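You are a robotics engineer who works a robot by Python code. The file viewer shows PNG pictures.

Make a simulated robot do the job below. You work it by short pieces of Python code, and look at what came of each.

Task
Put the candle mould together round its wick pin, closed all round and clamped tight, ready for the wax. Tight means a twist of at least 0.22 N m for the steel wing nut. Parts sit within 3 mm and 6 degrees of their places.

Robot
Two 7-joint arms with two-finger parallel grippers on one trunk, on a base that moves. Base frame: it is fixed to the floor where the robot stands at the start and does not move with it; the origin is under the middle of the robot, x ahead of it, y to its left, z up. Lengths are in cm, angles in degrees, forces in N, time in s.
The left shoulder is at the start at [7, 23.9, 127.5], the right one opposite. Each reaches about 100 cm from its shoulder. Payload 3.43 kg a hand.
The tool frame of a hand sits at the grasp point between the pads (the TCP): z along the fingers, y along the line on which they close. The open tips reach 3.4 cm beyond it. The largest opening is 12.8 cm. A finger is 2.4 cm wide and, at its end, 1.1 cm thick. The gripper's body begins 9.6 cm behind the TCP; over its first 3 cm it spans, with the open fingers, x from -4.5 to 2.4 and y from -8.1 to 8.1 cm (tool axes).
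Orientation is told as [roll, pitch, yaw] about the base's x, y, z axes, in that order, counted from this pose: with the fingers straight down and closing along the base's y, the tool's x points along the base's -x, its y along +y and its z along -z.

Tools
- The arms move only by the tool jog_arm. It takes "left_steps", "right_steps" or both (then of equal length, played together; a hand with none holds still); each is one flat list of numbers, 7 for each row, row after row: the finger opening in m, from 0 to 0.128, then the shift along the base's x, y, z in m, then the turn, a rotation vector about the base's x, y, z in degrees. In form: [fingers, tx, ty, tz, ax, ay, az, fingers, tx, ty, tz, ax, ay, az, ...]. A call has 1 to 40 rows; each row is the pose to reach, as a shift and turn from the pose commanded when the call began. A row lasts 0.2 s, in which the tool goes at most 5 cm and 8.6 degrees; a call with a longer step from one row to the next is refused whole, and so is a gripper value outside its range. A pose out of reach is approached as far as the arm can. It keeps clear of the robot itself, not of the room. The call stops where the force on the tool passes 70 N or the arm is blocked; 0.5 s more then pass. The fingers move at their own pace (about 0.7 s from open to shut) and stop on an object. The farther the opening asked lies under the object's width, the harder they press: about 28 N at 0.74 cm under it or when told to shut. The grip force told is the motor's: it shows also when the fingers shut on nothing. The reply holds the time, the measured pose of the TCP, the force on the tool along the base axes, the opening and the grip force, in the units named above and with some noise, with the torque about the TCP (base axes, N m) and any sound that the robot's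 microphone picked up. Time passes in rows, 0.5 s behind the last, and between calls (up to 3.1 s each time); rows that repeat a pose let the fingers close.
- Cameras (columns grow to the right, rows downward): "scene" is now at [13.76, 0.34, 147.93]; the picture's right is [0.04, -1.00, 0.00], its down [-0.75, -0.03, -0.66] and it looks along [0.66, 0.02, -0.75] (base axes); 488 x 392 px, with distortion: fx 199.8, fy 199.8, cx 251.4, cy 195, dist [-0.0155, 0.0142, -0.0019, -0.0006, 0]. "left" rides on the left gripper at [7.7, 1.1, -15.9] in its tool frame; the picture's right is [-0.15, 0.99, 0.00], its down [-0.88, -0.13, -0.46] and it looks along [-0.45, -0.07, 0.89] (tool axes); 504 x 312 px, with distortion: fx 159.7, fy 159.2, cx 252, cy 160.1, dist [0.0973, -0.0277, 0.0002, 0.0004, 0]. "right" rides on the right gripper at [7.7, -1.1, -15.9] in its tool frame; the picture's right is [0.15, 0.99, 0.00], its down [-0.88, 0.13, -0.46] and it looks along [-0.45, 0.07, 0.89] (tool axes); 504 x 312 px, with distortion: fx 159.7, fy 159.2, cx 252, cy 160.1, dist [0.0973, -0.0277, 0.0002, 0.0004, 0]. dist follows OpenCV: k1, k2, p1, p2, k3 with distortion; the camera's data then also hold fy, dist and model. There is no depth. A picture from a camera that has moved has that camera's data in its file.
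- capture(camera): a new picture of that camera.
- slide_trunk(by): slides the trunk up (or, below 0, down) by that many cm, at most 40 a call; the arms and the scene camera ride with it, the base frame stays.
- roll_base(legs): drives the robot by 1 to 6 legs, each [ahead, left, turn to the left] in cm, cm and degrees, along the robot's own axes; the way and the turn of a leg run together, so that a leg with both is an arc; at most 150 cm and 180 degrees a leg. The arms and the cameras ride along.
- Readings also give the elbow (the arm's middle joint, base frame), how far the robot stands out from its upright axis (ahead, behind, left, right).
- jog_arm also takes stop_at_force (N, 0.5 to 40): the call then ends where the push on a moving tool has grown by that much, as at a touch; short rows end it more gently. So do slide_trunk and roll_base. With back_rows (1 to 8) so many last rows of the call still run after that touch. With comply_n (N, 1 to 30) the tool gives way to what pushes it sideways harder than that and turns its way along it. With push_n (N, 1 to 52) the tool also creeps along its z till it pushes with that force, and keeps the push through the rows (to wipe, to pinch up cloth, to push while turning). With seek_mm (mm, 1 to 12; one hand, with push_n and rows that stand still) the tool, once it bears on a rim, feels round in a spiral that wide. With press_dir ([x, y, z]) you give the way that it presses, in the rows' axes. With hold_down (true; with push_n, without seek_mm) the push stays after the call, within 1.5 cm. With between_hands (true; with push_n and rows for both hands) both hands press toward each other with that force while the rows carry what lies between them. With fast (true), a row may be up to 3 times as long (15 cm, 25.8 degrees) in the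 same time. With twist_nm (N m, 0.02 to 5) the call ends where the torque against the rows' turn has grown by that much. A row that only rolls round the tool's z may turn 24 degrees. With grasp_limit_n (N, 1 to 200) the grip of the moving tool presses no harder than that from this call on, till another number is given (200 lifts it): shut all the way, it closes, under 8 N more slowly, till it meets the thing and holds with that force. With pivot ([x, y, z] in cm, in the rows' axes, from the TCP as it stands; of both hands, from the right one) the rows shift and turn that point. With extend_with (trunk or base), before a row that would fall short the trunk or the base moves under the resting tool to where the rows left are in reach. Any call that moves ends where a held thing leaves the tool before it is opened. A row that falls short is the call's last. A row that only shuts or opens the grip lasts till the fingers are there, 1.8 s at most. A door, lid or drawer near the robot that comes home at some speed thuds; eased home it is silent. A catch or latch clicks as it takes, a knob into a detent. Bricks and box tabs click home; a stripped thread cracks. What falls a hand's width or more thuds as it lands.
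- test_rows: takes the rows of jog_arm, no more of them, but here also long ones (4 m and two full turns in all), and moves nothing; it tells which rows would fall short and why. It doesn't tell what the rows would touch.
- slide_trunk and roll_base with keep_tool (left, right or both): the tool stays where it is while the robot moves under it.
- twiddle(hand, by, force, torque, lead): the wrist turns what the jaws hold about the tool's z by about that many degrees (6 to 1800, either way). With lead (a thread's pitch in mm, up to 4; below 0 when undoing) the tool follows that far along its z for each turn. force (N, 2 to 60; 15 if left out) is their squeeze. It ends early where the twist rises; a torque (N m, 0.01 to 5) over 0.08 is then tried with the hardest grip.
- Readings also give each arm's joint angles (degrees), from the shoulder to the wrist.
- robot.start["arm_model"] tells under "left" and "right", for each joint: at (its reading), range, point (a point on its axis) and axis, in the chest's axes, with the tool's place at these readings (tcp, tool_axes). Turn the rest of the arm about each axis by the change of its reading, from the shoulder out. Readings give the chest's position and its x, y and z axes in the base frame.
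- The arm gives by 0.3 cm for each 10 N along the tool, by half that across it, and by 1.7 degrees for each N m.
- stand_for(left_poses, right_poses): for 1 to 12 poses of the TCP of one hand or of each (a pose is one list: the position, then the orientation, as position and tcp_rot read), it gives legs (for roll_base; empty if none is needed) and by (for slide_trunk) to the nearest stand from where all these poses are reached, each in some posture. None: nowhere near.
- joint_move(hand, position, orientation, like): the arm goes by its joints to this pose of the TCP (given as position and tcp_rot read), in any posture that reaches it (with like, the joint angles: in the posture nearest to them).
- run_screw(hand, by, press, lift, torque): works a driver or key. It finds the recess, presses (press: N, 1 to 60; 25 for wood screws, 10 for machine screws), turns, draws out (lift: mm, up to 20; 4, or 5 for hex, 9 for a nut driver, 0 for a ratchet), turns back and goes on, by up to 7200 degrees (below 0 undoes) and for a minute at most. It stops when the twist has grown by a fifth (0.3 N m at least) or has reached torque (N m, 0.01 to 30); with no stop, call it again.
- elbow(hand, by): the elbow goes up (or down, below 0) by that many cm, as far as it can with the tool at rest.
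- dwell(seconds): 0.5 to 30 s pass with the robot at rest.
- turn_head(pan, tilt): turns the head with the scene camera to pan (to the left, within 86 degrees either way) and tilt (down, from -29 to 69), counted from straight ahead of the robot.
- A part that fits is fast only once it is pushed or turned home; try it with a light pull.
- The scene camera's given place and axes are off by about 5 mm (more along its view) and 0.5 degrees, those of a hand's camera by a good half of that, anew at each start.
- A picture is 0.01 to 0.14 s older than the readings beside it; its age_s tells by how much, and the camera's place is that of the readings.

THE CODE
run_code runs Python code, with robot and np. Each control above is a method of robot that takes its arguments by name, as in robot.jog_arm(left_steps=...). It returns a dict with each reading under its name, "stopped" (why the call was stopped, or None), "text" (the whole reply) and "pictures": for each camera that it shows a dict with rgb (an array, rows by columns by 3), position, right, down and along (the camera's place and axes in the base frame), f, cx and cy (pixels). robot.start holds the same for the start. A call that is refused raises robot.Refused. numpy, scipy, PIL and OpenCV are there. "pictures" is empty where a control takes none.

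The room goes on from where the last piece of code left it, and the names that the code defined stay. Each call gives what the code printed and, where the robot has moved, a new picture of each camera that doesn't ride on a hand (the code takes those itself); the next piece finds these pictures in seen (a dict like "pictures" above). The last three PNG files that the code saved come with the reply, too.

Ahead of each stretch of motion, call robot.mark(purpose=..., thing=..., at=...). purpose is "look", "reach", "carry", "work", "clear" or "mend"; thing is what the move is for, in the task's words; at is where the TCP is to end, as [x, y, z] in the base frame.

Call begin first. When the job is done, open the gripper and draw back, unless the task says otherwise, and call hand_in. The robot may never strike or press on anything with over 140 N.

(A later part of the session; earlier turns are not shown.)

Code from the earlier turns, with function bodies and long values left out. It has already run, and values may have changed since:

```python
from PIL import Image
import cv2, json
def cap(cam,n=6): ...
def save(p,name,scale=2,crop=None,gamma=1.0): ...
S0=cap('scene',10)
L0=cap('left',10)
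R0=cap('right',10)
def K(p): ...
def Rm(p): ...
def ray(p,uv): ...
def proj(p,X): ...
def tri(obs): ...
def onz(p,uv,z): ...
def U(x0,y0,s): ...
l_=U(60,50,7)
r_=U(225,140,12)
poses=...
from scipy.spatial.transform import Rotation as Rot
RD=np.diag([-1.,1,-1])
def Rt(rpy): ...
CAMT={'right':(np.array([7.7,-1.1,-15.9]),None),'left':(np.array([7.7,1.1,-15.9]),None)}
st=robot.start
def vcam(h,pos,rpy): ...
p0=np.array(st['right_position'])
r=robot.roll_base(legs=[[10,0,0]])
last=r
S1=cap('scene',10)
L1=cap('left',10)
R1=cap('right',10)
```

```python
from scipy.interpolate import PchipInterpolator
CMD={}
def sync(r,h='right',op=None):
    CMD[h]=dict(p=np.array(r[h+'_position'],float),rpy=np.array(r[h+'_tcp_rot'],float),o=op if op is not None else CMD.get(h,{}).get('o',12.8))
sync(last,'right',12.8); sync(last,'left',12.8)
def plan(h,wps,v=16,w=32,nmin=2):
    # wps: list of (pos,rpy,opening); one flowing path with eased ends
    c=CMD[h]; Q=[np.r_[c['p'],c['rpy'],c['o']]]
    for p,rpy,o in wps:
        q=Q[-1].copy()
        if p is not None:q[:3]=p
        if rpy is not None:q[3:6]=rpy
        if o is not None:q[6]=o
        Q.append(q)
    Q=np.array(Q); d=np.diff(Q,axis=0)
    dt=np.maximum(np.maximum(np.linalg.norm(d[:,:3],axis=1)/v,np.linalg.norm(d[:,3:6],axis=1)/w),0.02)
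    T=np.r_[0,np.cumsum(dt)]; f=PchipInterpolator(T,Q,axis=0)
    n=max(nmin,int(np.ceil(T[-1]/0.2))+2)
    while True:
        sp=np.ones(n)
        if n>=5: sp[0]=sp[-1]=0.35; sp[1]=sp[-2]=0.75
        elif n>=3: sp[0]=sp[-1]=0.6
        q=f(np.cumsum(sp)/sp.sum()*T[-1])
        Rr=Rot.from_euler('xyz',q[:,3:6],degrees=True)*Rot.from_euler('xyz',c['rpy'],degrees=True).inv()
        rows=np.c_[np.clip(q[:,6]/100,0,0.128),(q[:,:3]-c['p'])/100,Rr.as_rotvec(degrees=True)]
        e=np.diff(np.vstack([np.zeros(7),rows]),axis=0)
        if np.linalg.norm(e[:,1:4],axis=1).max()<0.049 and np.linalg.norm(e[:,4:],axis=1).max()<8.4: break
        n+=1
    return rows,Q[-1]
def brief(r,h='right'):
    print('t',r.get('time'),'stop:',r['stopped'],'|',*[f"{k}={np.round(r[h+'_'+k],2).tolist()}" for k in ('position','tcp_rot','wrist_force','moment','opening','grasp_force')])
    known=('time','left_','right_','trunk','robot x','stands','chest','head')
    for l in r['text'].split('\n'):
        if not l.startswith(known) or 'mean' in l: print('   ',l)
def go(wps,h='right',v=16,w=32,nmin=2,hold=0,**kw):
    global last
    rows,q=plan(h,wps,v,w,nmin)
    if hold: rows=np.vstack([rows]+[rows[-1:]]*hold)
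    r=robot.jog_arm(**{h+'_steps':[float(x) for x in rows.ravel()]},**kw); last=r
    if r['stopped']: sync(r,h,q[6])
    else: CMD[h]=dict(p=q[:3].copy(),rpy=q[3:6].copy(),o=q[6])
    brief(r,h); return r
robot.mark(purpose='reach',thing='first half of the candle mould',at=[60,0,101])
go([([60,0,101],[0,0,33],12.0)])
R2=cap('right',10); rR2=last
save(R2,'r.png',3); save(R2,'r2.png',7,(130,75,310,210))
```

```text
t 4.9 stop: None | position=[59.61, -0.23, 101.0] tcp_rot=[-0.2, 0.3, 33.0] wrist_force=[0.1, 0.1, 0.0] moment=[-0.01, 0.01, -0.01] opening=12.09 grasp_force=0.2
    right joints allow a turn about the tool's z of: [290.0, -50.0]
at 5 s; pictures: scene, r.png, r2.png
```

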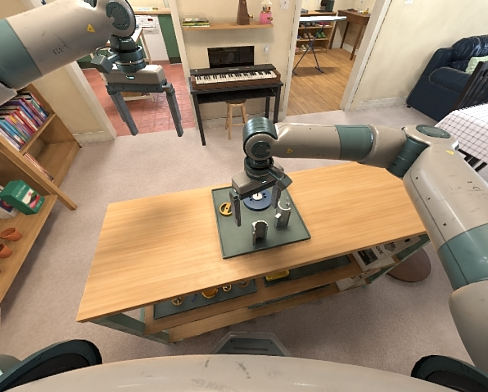

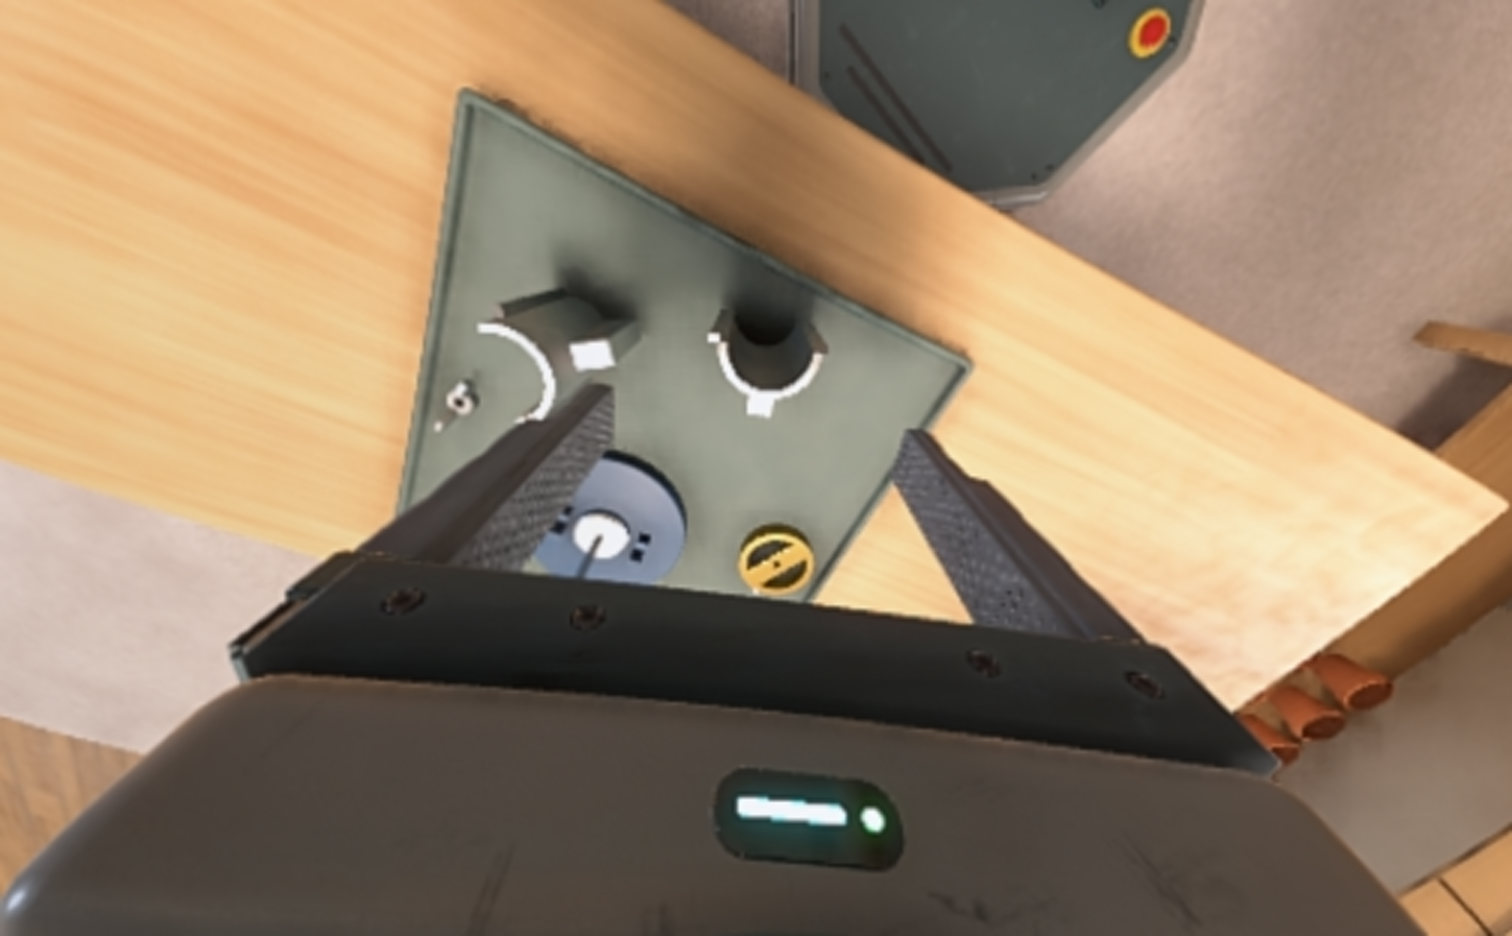

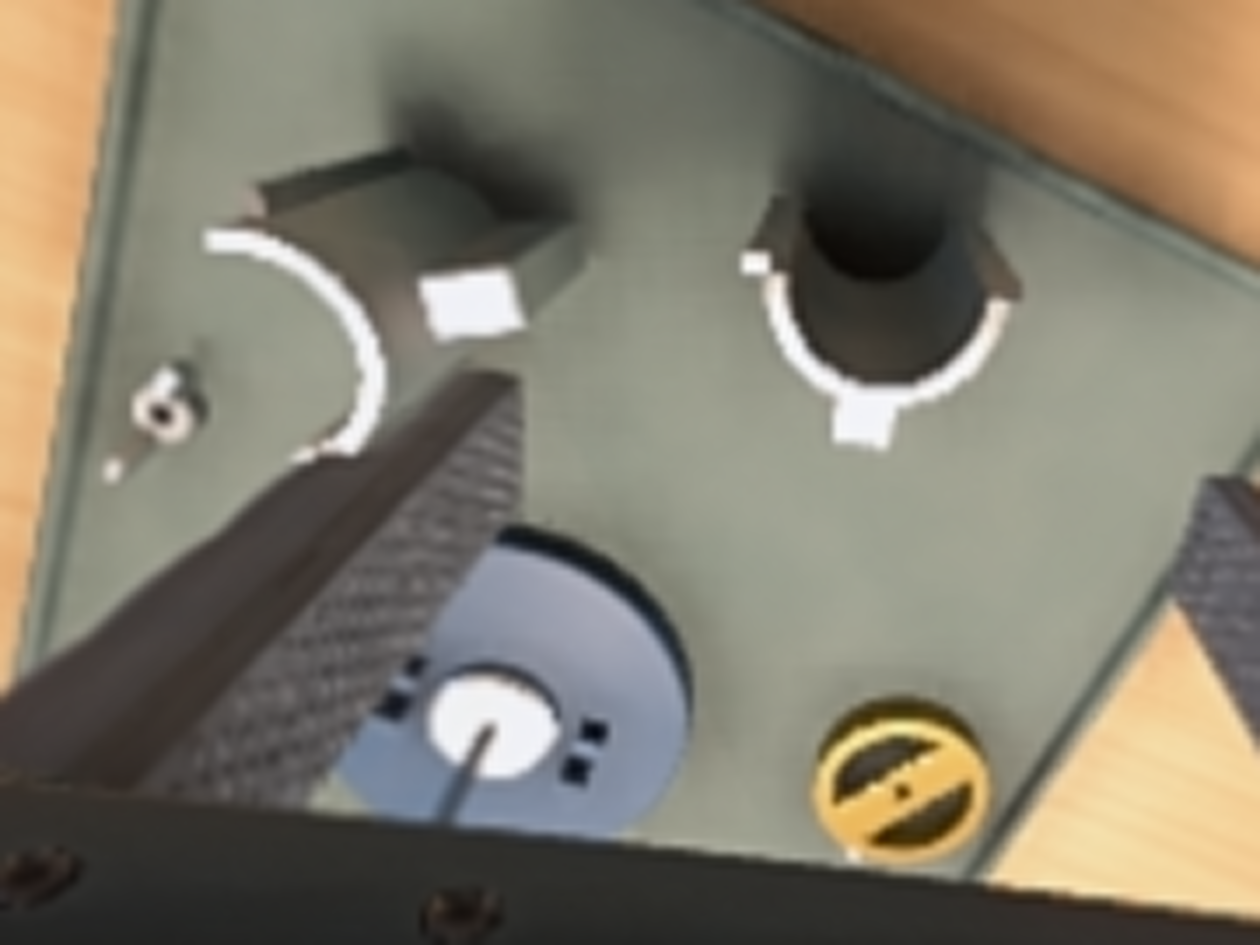

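```python
ps=[robot.capture(camera='right') for _ in range(8)]
print(ps[0]['text'])
for q in ps: 
    q=q['pictures']['right']; print(q['position'],q['right'],q['along'])
save(R2,'a.png',20,(175,145,235,200),gamma=0.7); save(R2,'b.png',20,(228,90,283,145),gamma=0.7); save(R2,'c.png',24,(238,168,280,205),gamma=0.8)
r2_=U(130,75,7); l1_=U(60,20,7); r1_=U(205,110,8)
print(tri([(L0,l_(962,650)),(L1,l1_(882,633)),(R2,r2_(852,853))]))
print(tri([(R0,r_(1065,710)),(R2,r2_(902,792))]))
print(tri([(R0,r_(1065,710)),(R2,r2_(902,792)),(L1,l1_(822,546)),(L0,l_(907,583))]))
```

```text
taken
[ 53.8   -5.28 116.9 ] [-6.619e-01  7.497e-01 -6.000e-04] [ 0.34    0.2994 -0.8915]
[ 53.8   -5.28 116.9 ] [-6.619e-01  7.497e-01 -6.000e-04] [ 0.34    0.2994 -0.8915]
[ 53.8   -5.28 116.9 ] [-6.619e-01  7.497e-01 -6.000e-04] [ 0.34    0.2994 -0.8915]
[ 53.8   -5.28 116.9 ] [-6.619e-01  7.497e-01 -6.000e-04] [ 0.34    0.2994 -0.8915]
[ 53.8   -5.28 116.9 ] [-6.619e-01  7.497e-01 -6.000e-04] [ 0.34    0.2994 -0.8915]
[ 53.8   -5.28 116.9 ] [-6.619e-01  7.497e-01 -6.000e-04] [ 0.34    0.2994 -0.8915]
[ 53.8   -5.28 116.9 ] [-6.619e-01  7.497e-01 -6.000e-04] [ 0.34    0.2994 -0.8915]
[ 53.8   -5.28 116.9 ] [-6.619e-01  7.497e-01 -6.000e-04] [ 0.34    0.2994 -0.8915]
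(array([73.66, 11.61, 85.84]), [[-0.2, -0.6], [0.4, -0.5], [-1.2, 0.8]])
(array([70.06, 11.1 , 86.08]), [[-0.1, -0.0], [0.1, 0.0]])
(array([70.06, 10.74, 86.57]), [[-0.5, 0.8], [-1.0, 0.5], [0.1, -1.2], [0.4, -0.9]])
at 5 s; pictures: a.png, b.png, c.png
```

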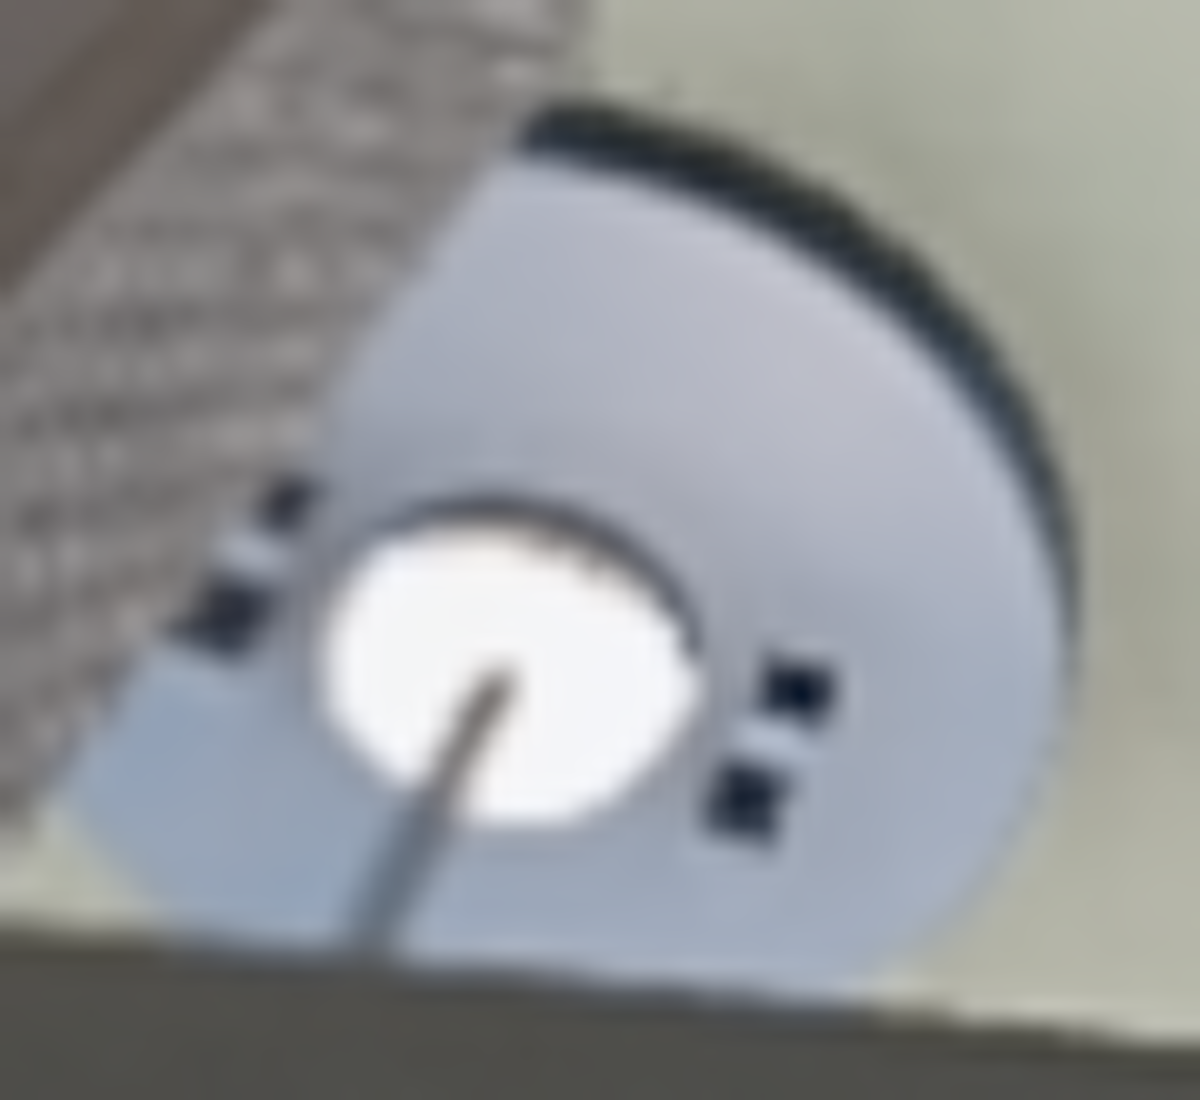

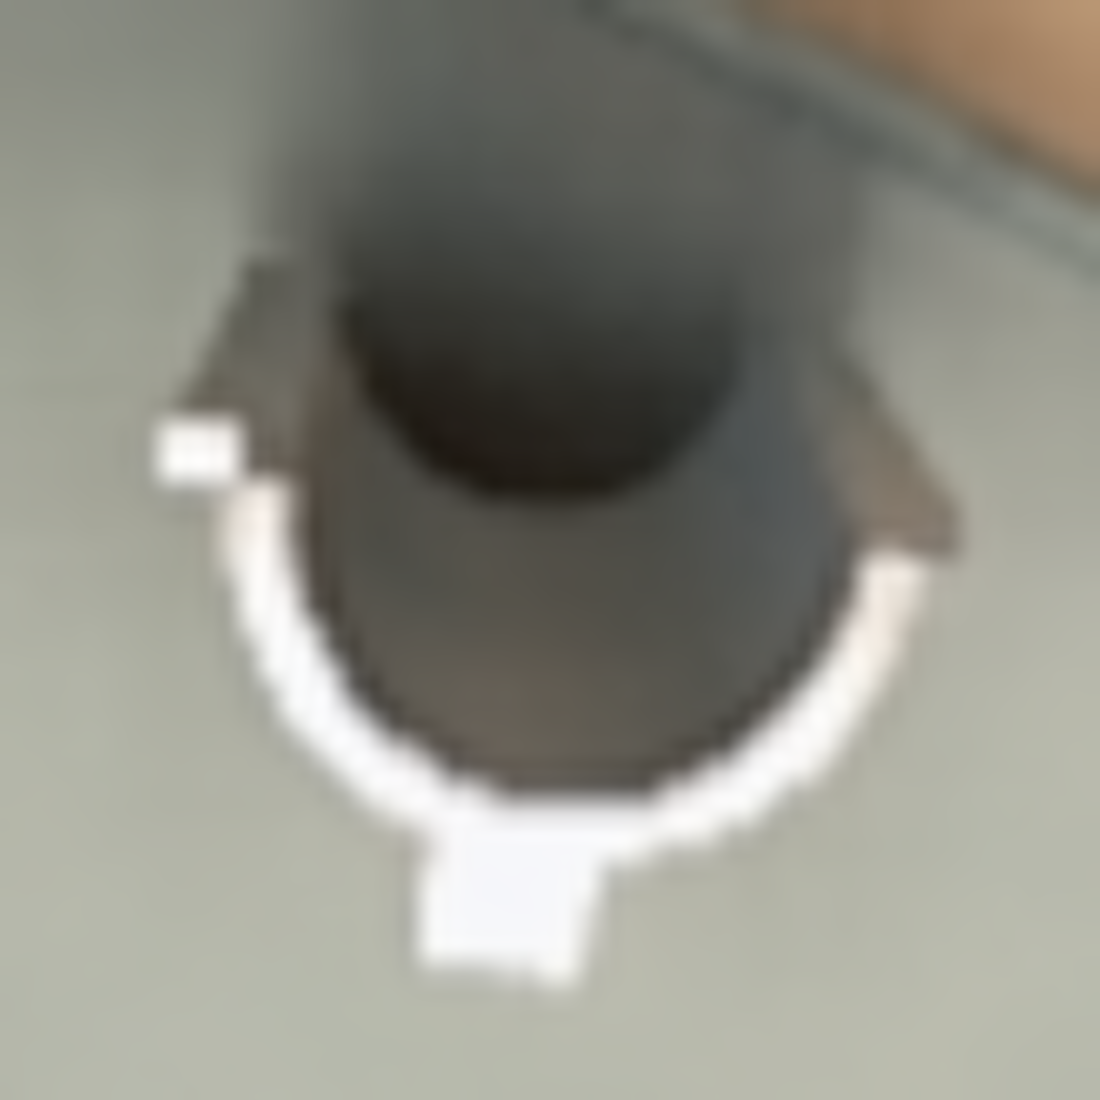

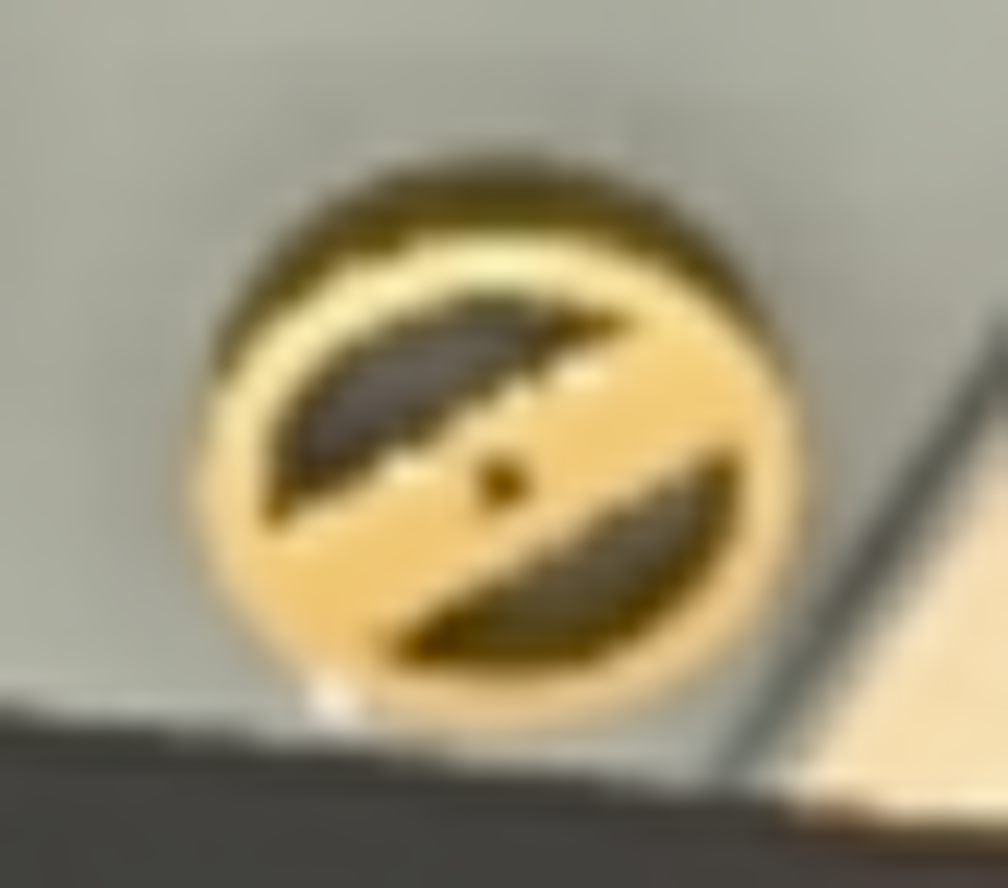

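```python
# nominal mount
a=np.array([-0.45,0.07,0.89]); 
obsM=[]
def mount_obs(p,r,h='right'):
    R=Rt(r[h+'_tcp_rot']); return R.T@(p['position']-np.array(r[h+'_position'])), Rm(p)@R
print(mount_obs(R0,st)); print(mount_obs(R2,rR2))
print(Rm(R0)@RD, Rm(R1)@RD)
def toolcam(p,h='right'):
    q=dict(p); q['position']=CAMT[h][0]; q['right'],q['down'],q['along']=CAMT[h][1]; return q
th=np.radians(27.1); ph=np.radians(8.4)
al=np.array([-np.sin(th)*np.cos(ph),np.sin(th)*np.sin(ph),np.cos(th)]); ri=np.array([np.sin(ph),np.cos(ph),0])
CAMT['right']=(np.array([7.7,-1.13,-15.9]),np.array([ri,np.cross(al,ri),al])); print(CAMT['right'])
def over(p,name,scale,crop,lines=(),pts=(),gamma=1.0,cam=None):
    a=np.asarray(p['rgb']).astype(np.float32)[crop[1]:crop[3],crop[0]:crop[2]]
    a=cv2.resize(a,None,fx=scale,fy=scale,interpolation=cv2.INTER_CUBIC)
    a=np.ascontiguousarray((255*(np.clip(a,0,255)/255)**gamma).astype(np.uint8))
    cam=cam or p
    f=lambda X:((proj(cam,X)-crop[:2]+.5)*scale-.5)
    for L in lines: cv2.polylines(a,[np.round(f(L)*16).astype(np.int32)],False,(255,0,0),1,cv2.LINE_AA,4)
    for X in pts:
        u=f(X)[0]; cv2.drawMarker(a,(int(round(u[0])),int(round(u[1]))),(0,0,255),cv2.MARKER_CROSS,10,1)
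    if name: Image.fromarray(a).save(name)
    return a
def fingers(o):
    L=[]
    for s in (-1,1):
        y=s*o/2
        L.append([[1.2,y,-9],[1.2,y,3.4],[-1.2,y,3.4],[-1.2,y,-9]]); L.append([[1.2,y,3.4],[1.2,y+s*1.1,3.4]])
    return L
over(R2,'a.png',8,(165,110,345,215),fingers(12.05),cam=toolcam(R2),gamma=.7)
over(R1,'b.png',8,(165,110,345,215),fingers(12.78),cam=toolcam(R1),gamma=.7)
```

```text
(array([  7.7660827 ,  -1.09801611, -16.05109716]), array([[ 1.46278792e-01,  9.89243385e-01, -2.00298878e-04],
       [-8.79092484e-01,  1.29897990e-01, -4.58609764e-01],
       [-4.53650657e-01,  6.72609634e-02,  8.88637746e-01]]))
(array([  7.70625046,  -1.12628832, -15.85603287]), array([[ 0.14682736,  0.98916005, -0.00203265],
       [-0.87938574,  0.12959142, -0.45813403],
       [-0.45290446,  0.06905409,  0.8888808 ]]))
[[ 0.14628323  0.98924223  0.00101564]
 [-0.88068718  0.13069822 -0.45531095]
 [-0.45054556  0.0657099   0.89033191]] [[ 1.45160295e-01  9.89408150e-01  3.48232787e-05]
 [-8.82684211e-01  1.29518271e-01 -4.51767198e-01]
 [-4.46986657e-01  6.55479218e-02  8.92135863e-01]]
(array([  7.7 ,  -1.13, -15.9 ]), array([[ 0.14608303,  0.98927233,  0.        ],
       [-0.8806629 ,  0.13004498, -0.45554491],
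       [-0.45065797,  0.06654738,  0.8902128 ]]))
at 5 s; pictures: a.png, b.png
```

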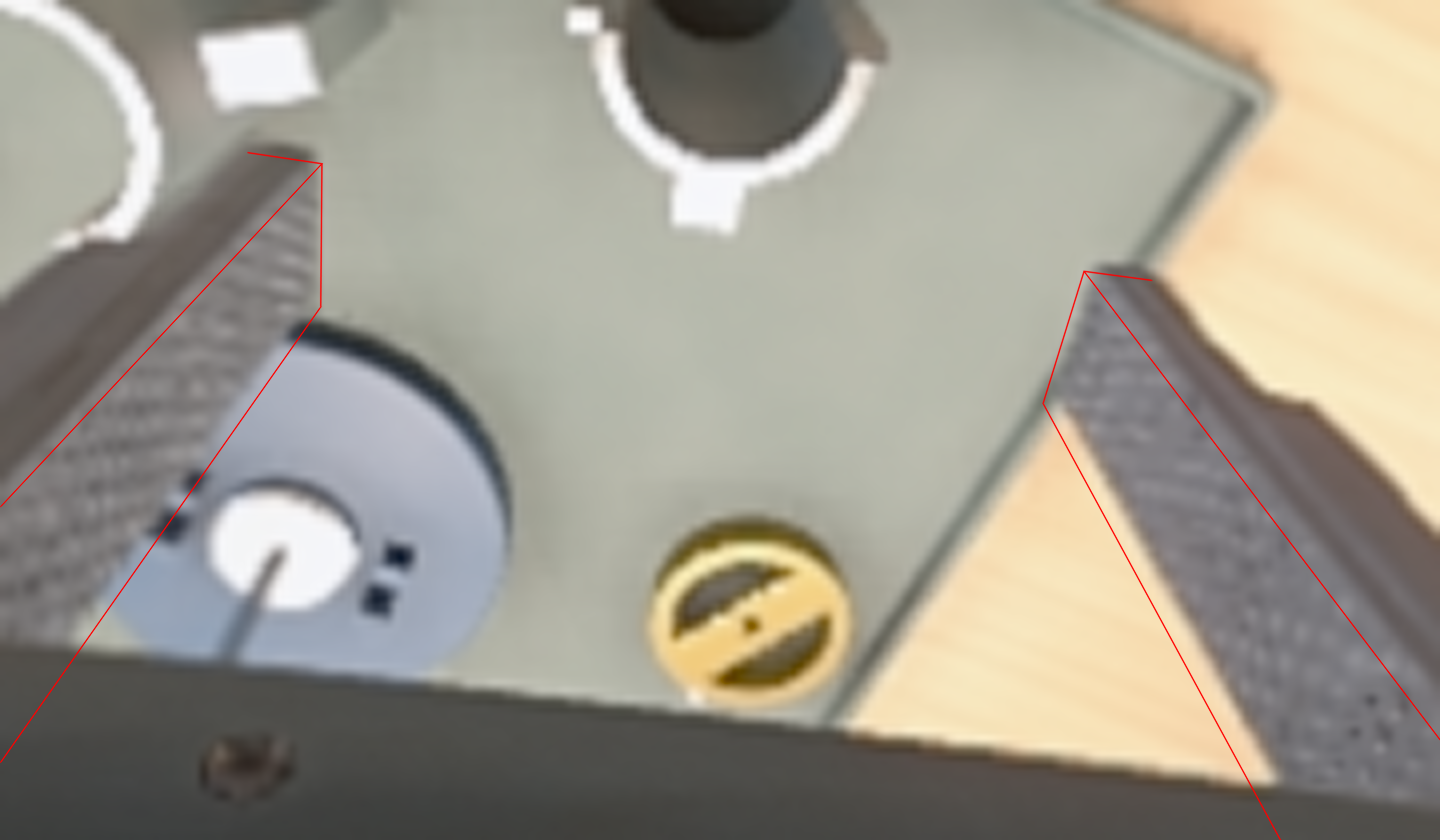

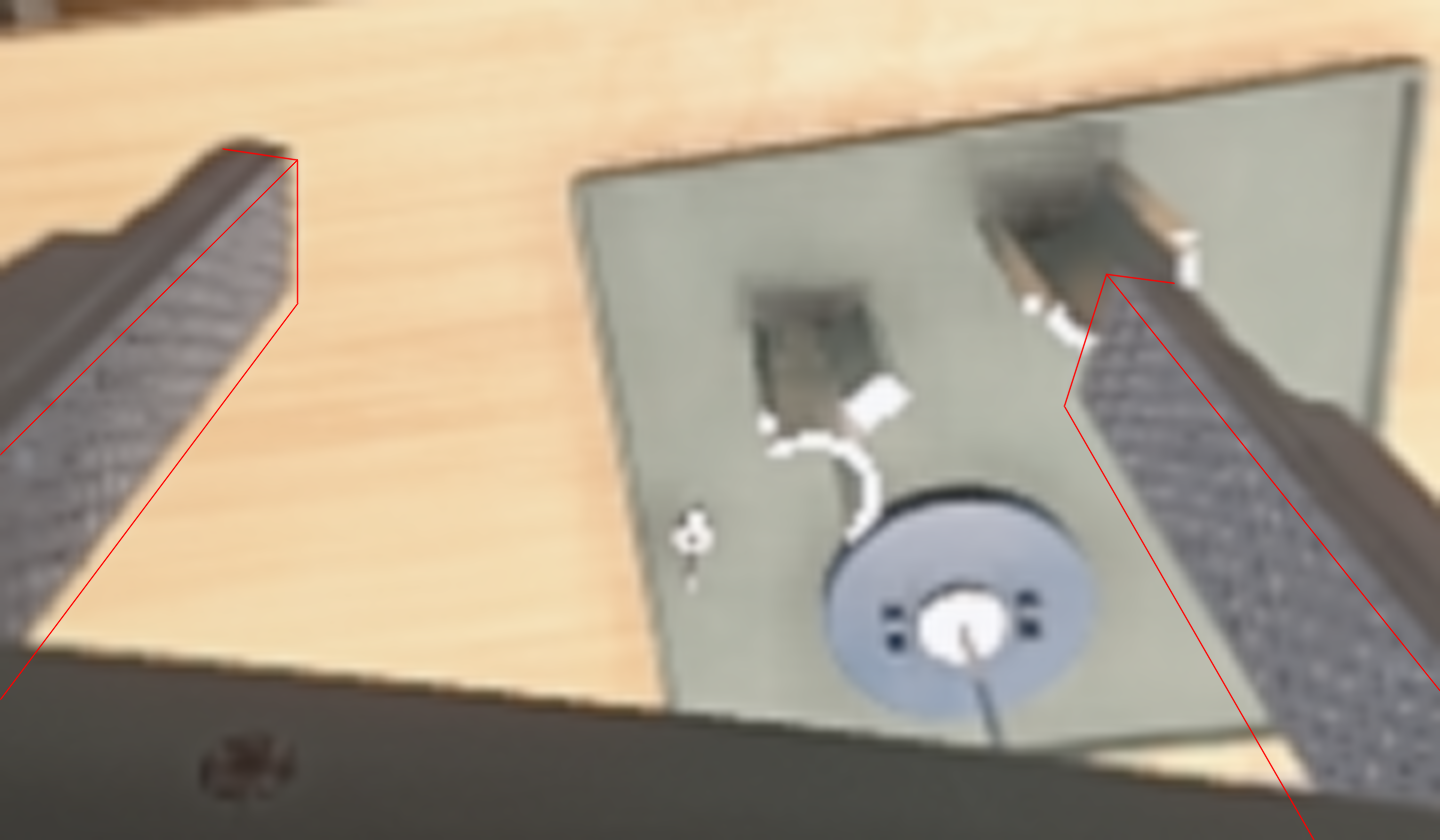

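```python
from scipy.optimize import least_squares
from scipy.ndimage import map_coordinates
for p,k in ((S0,'s'),(S1,'s'),(L0,'l'),(L1,'l'),(R0,'r'),(R1,'r'),(R2,'r')): p['k']=k
PR={} # name:(value,prior,sigma)
G={}
def par(n,v,s=3): G[n]=v; PR[n]=(v,s)
for k,(sp,sa) in dict(s=(.6,.5),l=(.3,.3),r=(.3,.3)).items():
    for i in range(3): par(f'{k}t{i}',0,sp); par(f'{k}a{i}',0,sa)
def cc(p,g=None):
    g=g or G; k=p['k']; M=Rm(p); q=dict(p)
    q['position']=p['position']+M.T@np.array([g[f'{k}t{i}'] for i in range(3)])
    q['right'],q['down'],q['along']=Rot.from_rotvec([g[f'{k}a{i}'] for i in range(3)],degrees=True).as_matrix().T@M
    return q
def fproj(p,X):
    c=(np.atleast_2d(X)-p['position'])@np.array([p['right'],p['down'],p['along']]).T
    x=c[:,0]/c[:,2];y=c[:,1]/c[:,2];k1,k2,p1,p2,k3=p['dist'];r2=x*x+y*y;f=1+k1*r2+k2*r2*r2
    return np.c_[p['f']*(x*f+2*p1*x*y+p2*(r2+2*x*x))+p['cx'],p['fy']*(y*f+p1*(r2+2*y*y)+2*p2*x*y)+p['cy']]
def arc(x,y,z,r,a0=0,a1=360,n=40):
    a=np.radians(np.linspace(a0,a1,n)); return np.c_[x+r*np.cos(a),y+r*np.sin(a),np.full(n,z)]
def seg(a,b,n=8,m=0.15):
    t=np.linspace(m,1-m,n)[:,None]; return np.array(a,float)*(1-t)+np.array(b,float)*t
def loc(g,s,P):
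    a=np.radians(g[s+'az']);c,sn=np.cos(a),np.sin(a);P=np.atleast_2d(np.array(P,float))
    return np.c_[g[s+'x']+c*P[:,0]-sn*P[:,1],g[s+'y']+sn*P[:,0]+c*P[:,1],g['z0']+P[:,2]]
for n,v in dict(z0=85.0,Ax=57,Ay=-1.9,Bx=66,By=-9.8,Ri=1.9,Ro=2.25,H=9.7,rt=.6,rr=4.3,rh=6.7,fw=2.8,ft=.35,fh=8.2,Mx=75.8,My=-.3,MR=5.5,Mh=1.5,bR=1.9,bh=2.6,ph=13.2,Cx=70,Cy=11,CR=2.6,Ch=1.4).items(): par(n,v)
par('Aaz',33,20);par('Baz',141,20);par('Maz',15,20)
PTS=[] # (pic,fn,uv,sigma)
def freept(n,obs,s=.5):
    X,_=tri([(cc(p),uv) for p,uv in obs])
    for i in range(3): par(f'{n}{i}',X[i],5)
    for p,uv in obs: PTS.append((p,lambda g,n=n:[g[n+'0'],g[n+'1'],g[n+'2']],uv,s))
def shell_lines(g,s):
    L=[arc(0,0,g['H'],g['Ri'],-90,90),arc(0,0,g['H'],g['Ro'],-90,90),arc(0,0,0,g['Ri'],-90,90)]
    t,rr,rh,Ro=g['rt'],g['rr'],g['rh'],g['Ro']
    for z in (0,rh): L.append([[Ro,t,z],[rr,t,z],[rr,-t,z],[Ro,-t,z],[Ro,t,z]])
    for e in (1,-1):
        L.append([[rr,e*t,0],[rr,e*t,rh]])
        L.append([[0,e*Ro,g['fh']],[0,e*g['fw'],g['fh']],[g['ft'],e*g['fw'],g['fh']],[g['ft'],e*Ro,g['fh']]])
        L.append([[0,e*g['fw'],g['fh']],[0,e*g['fw'],0],[0,e*g['Ri'],0],[0,e*g['Ri'],g['H']],[0,e*Ro,g['H']]])
    return [loc(g,s,l) for l in L] if isinstance(s,str) else [s(np.array(l,float)) for l in L]
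def all_lines(g):
    z=g['z0']
    return shell_lines(g,'A')+shell_lines(g,'B')+[arc(g['Mx'],g['My'],z+g['Mh'],g['MR']),arc(g['Mx'],g['My'],z,g['MR']),arc(g['Mx'],g['My'],z+g['bh'],g['bR']),[[g['Mx'],g['My'],z+g['bh']],[g['Mx'],g['My'],z+g['ph']]],arc(g['Cx'],g['Cy'],z+g['Ch'],g['CR']),arc(g['Cx'],g['Cy'],z,g['CR'])]
over(R2,'a.png',8,(130,75,310,210),all_lines(G),cam=cc(R2),gamma=.7)
over(L1,'b.png',8,(50,15,230,170),all_lines(G),cam=cc(L1),gamma=.7)
save(S1,'c.png',12,(205,170,315,265))
```

```text
at 5 s; pictures: a.png, b.png, c.png
```

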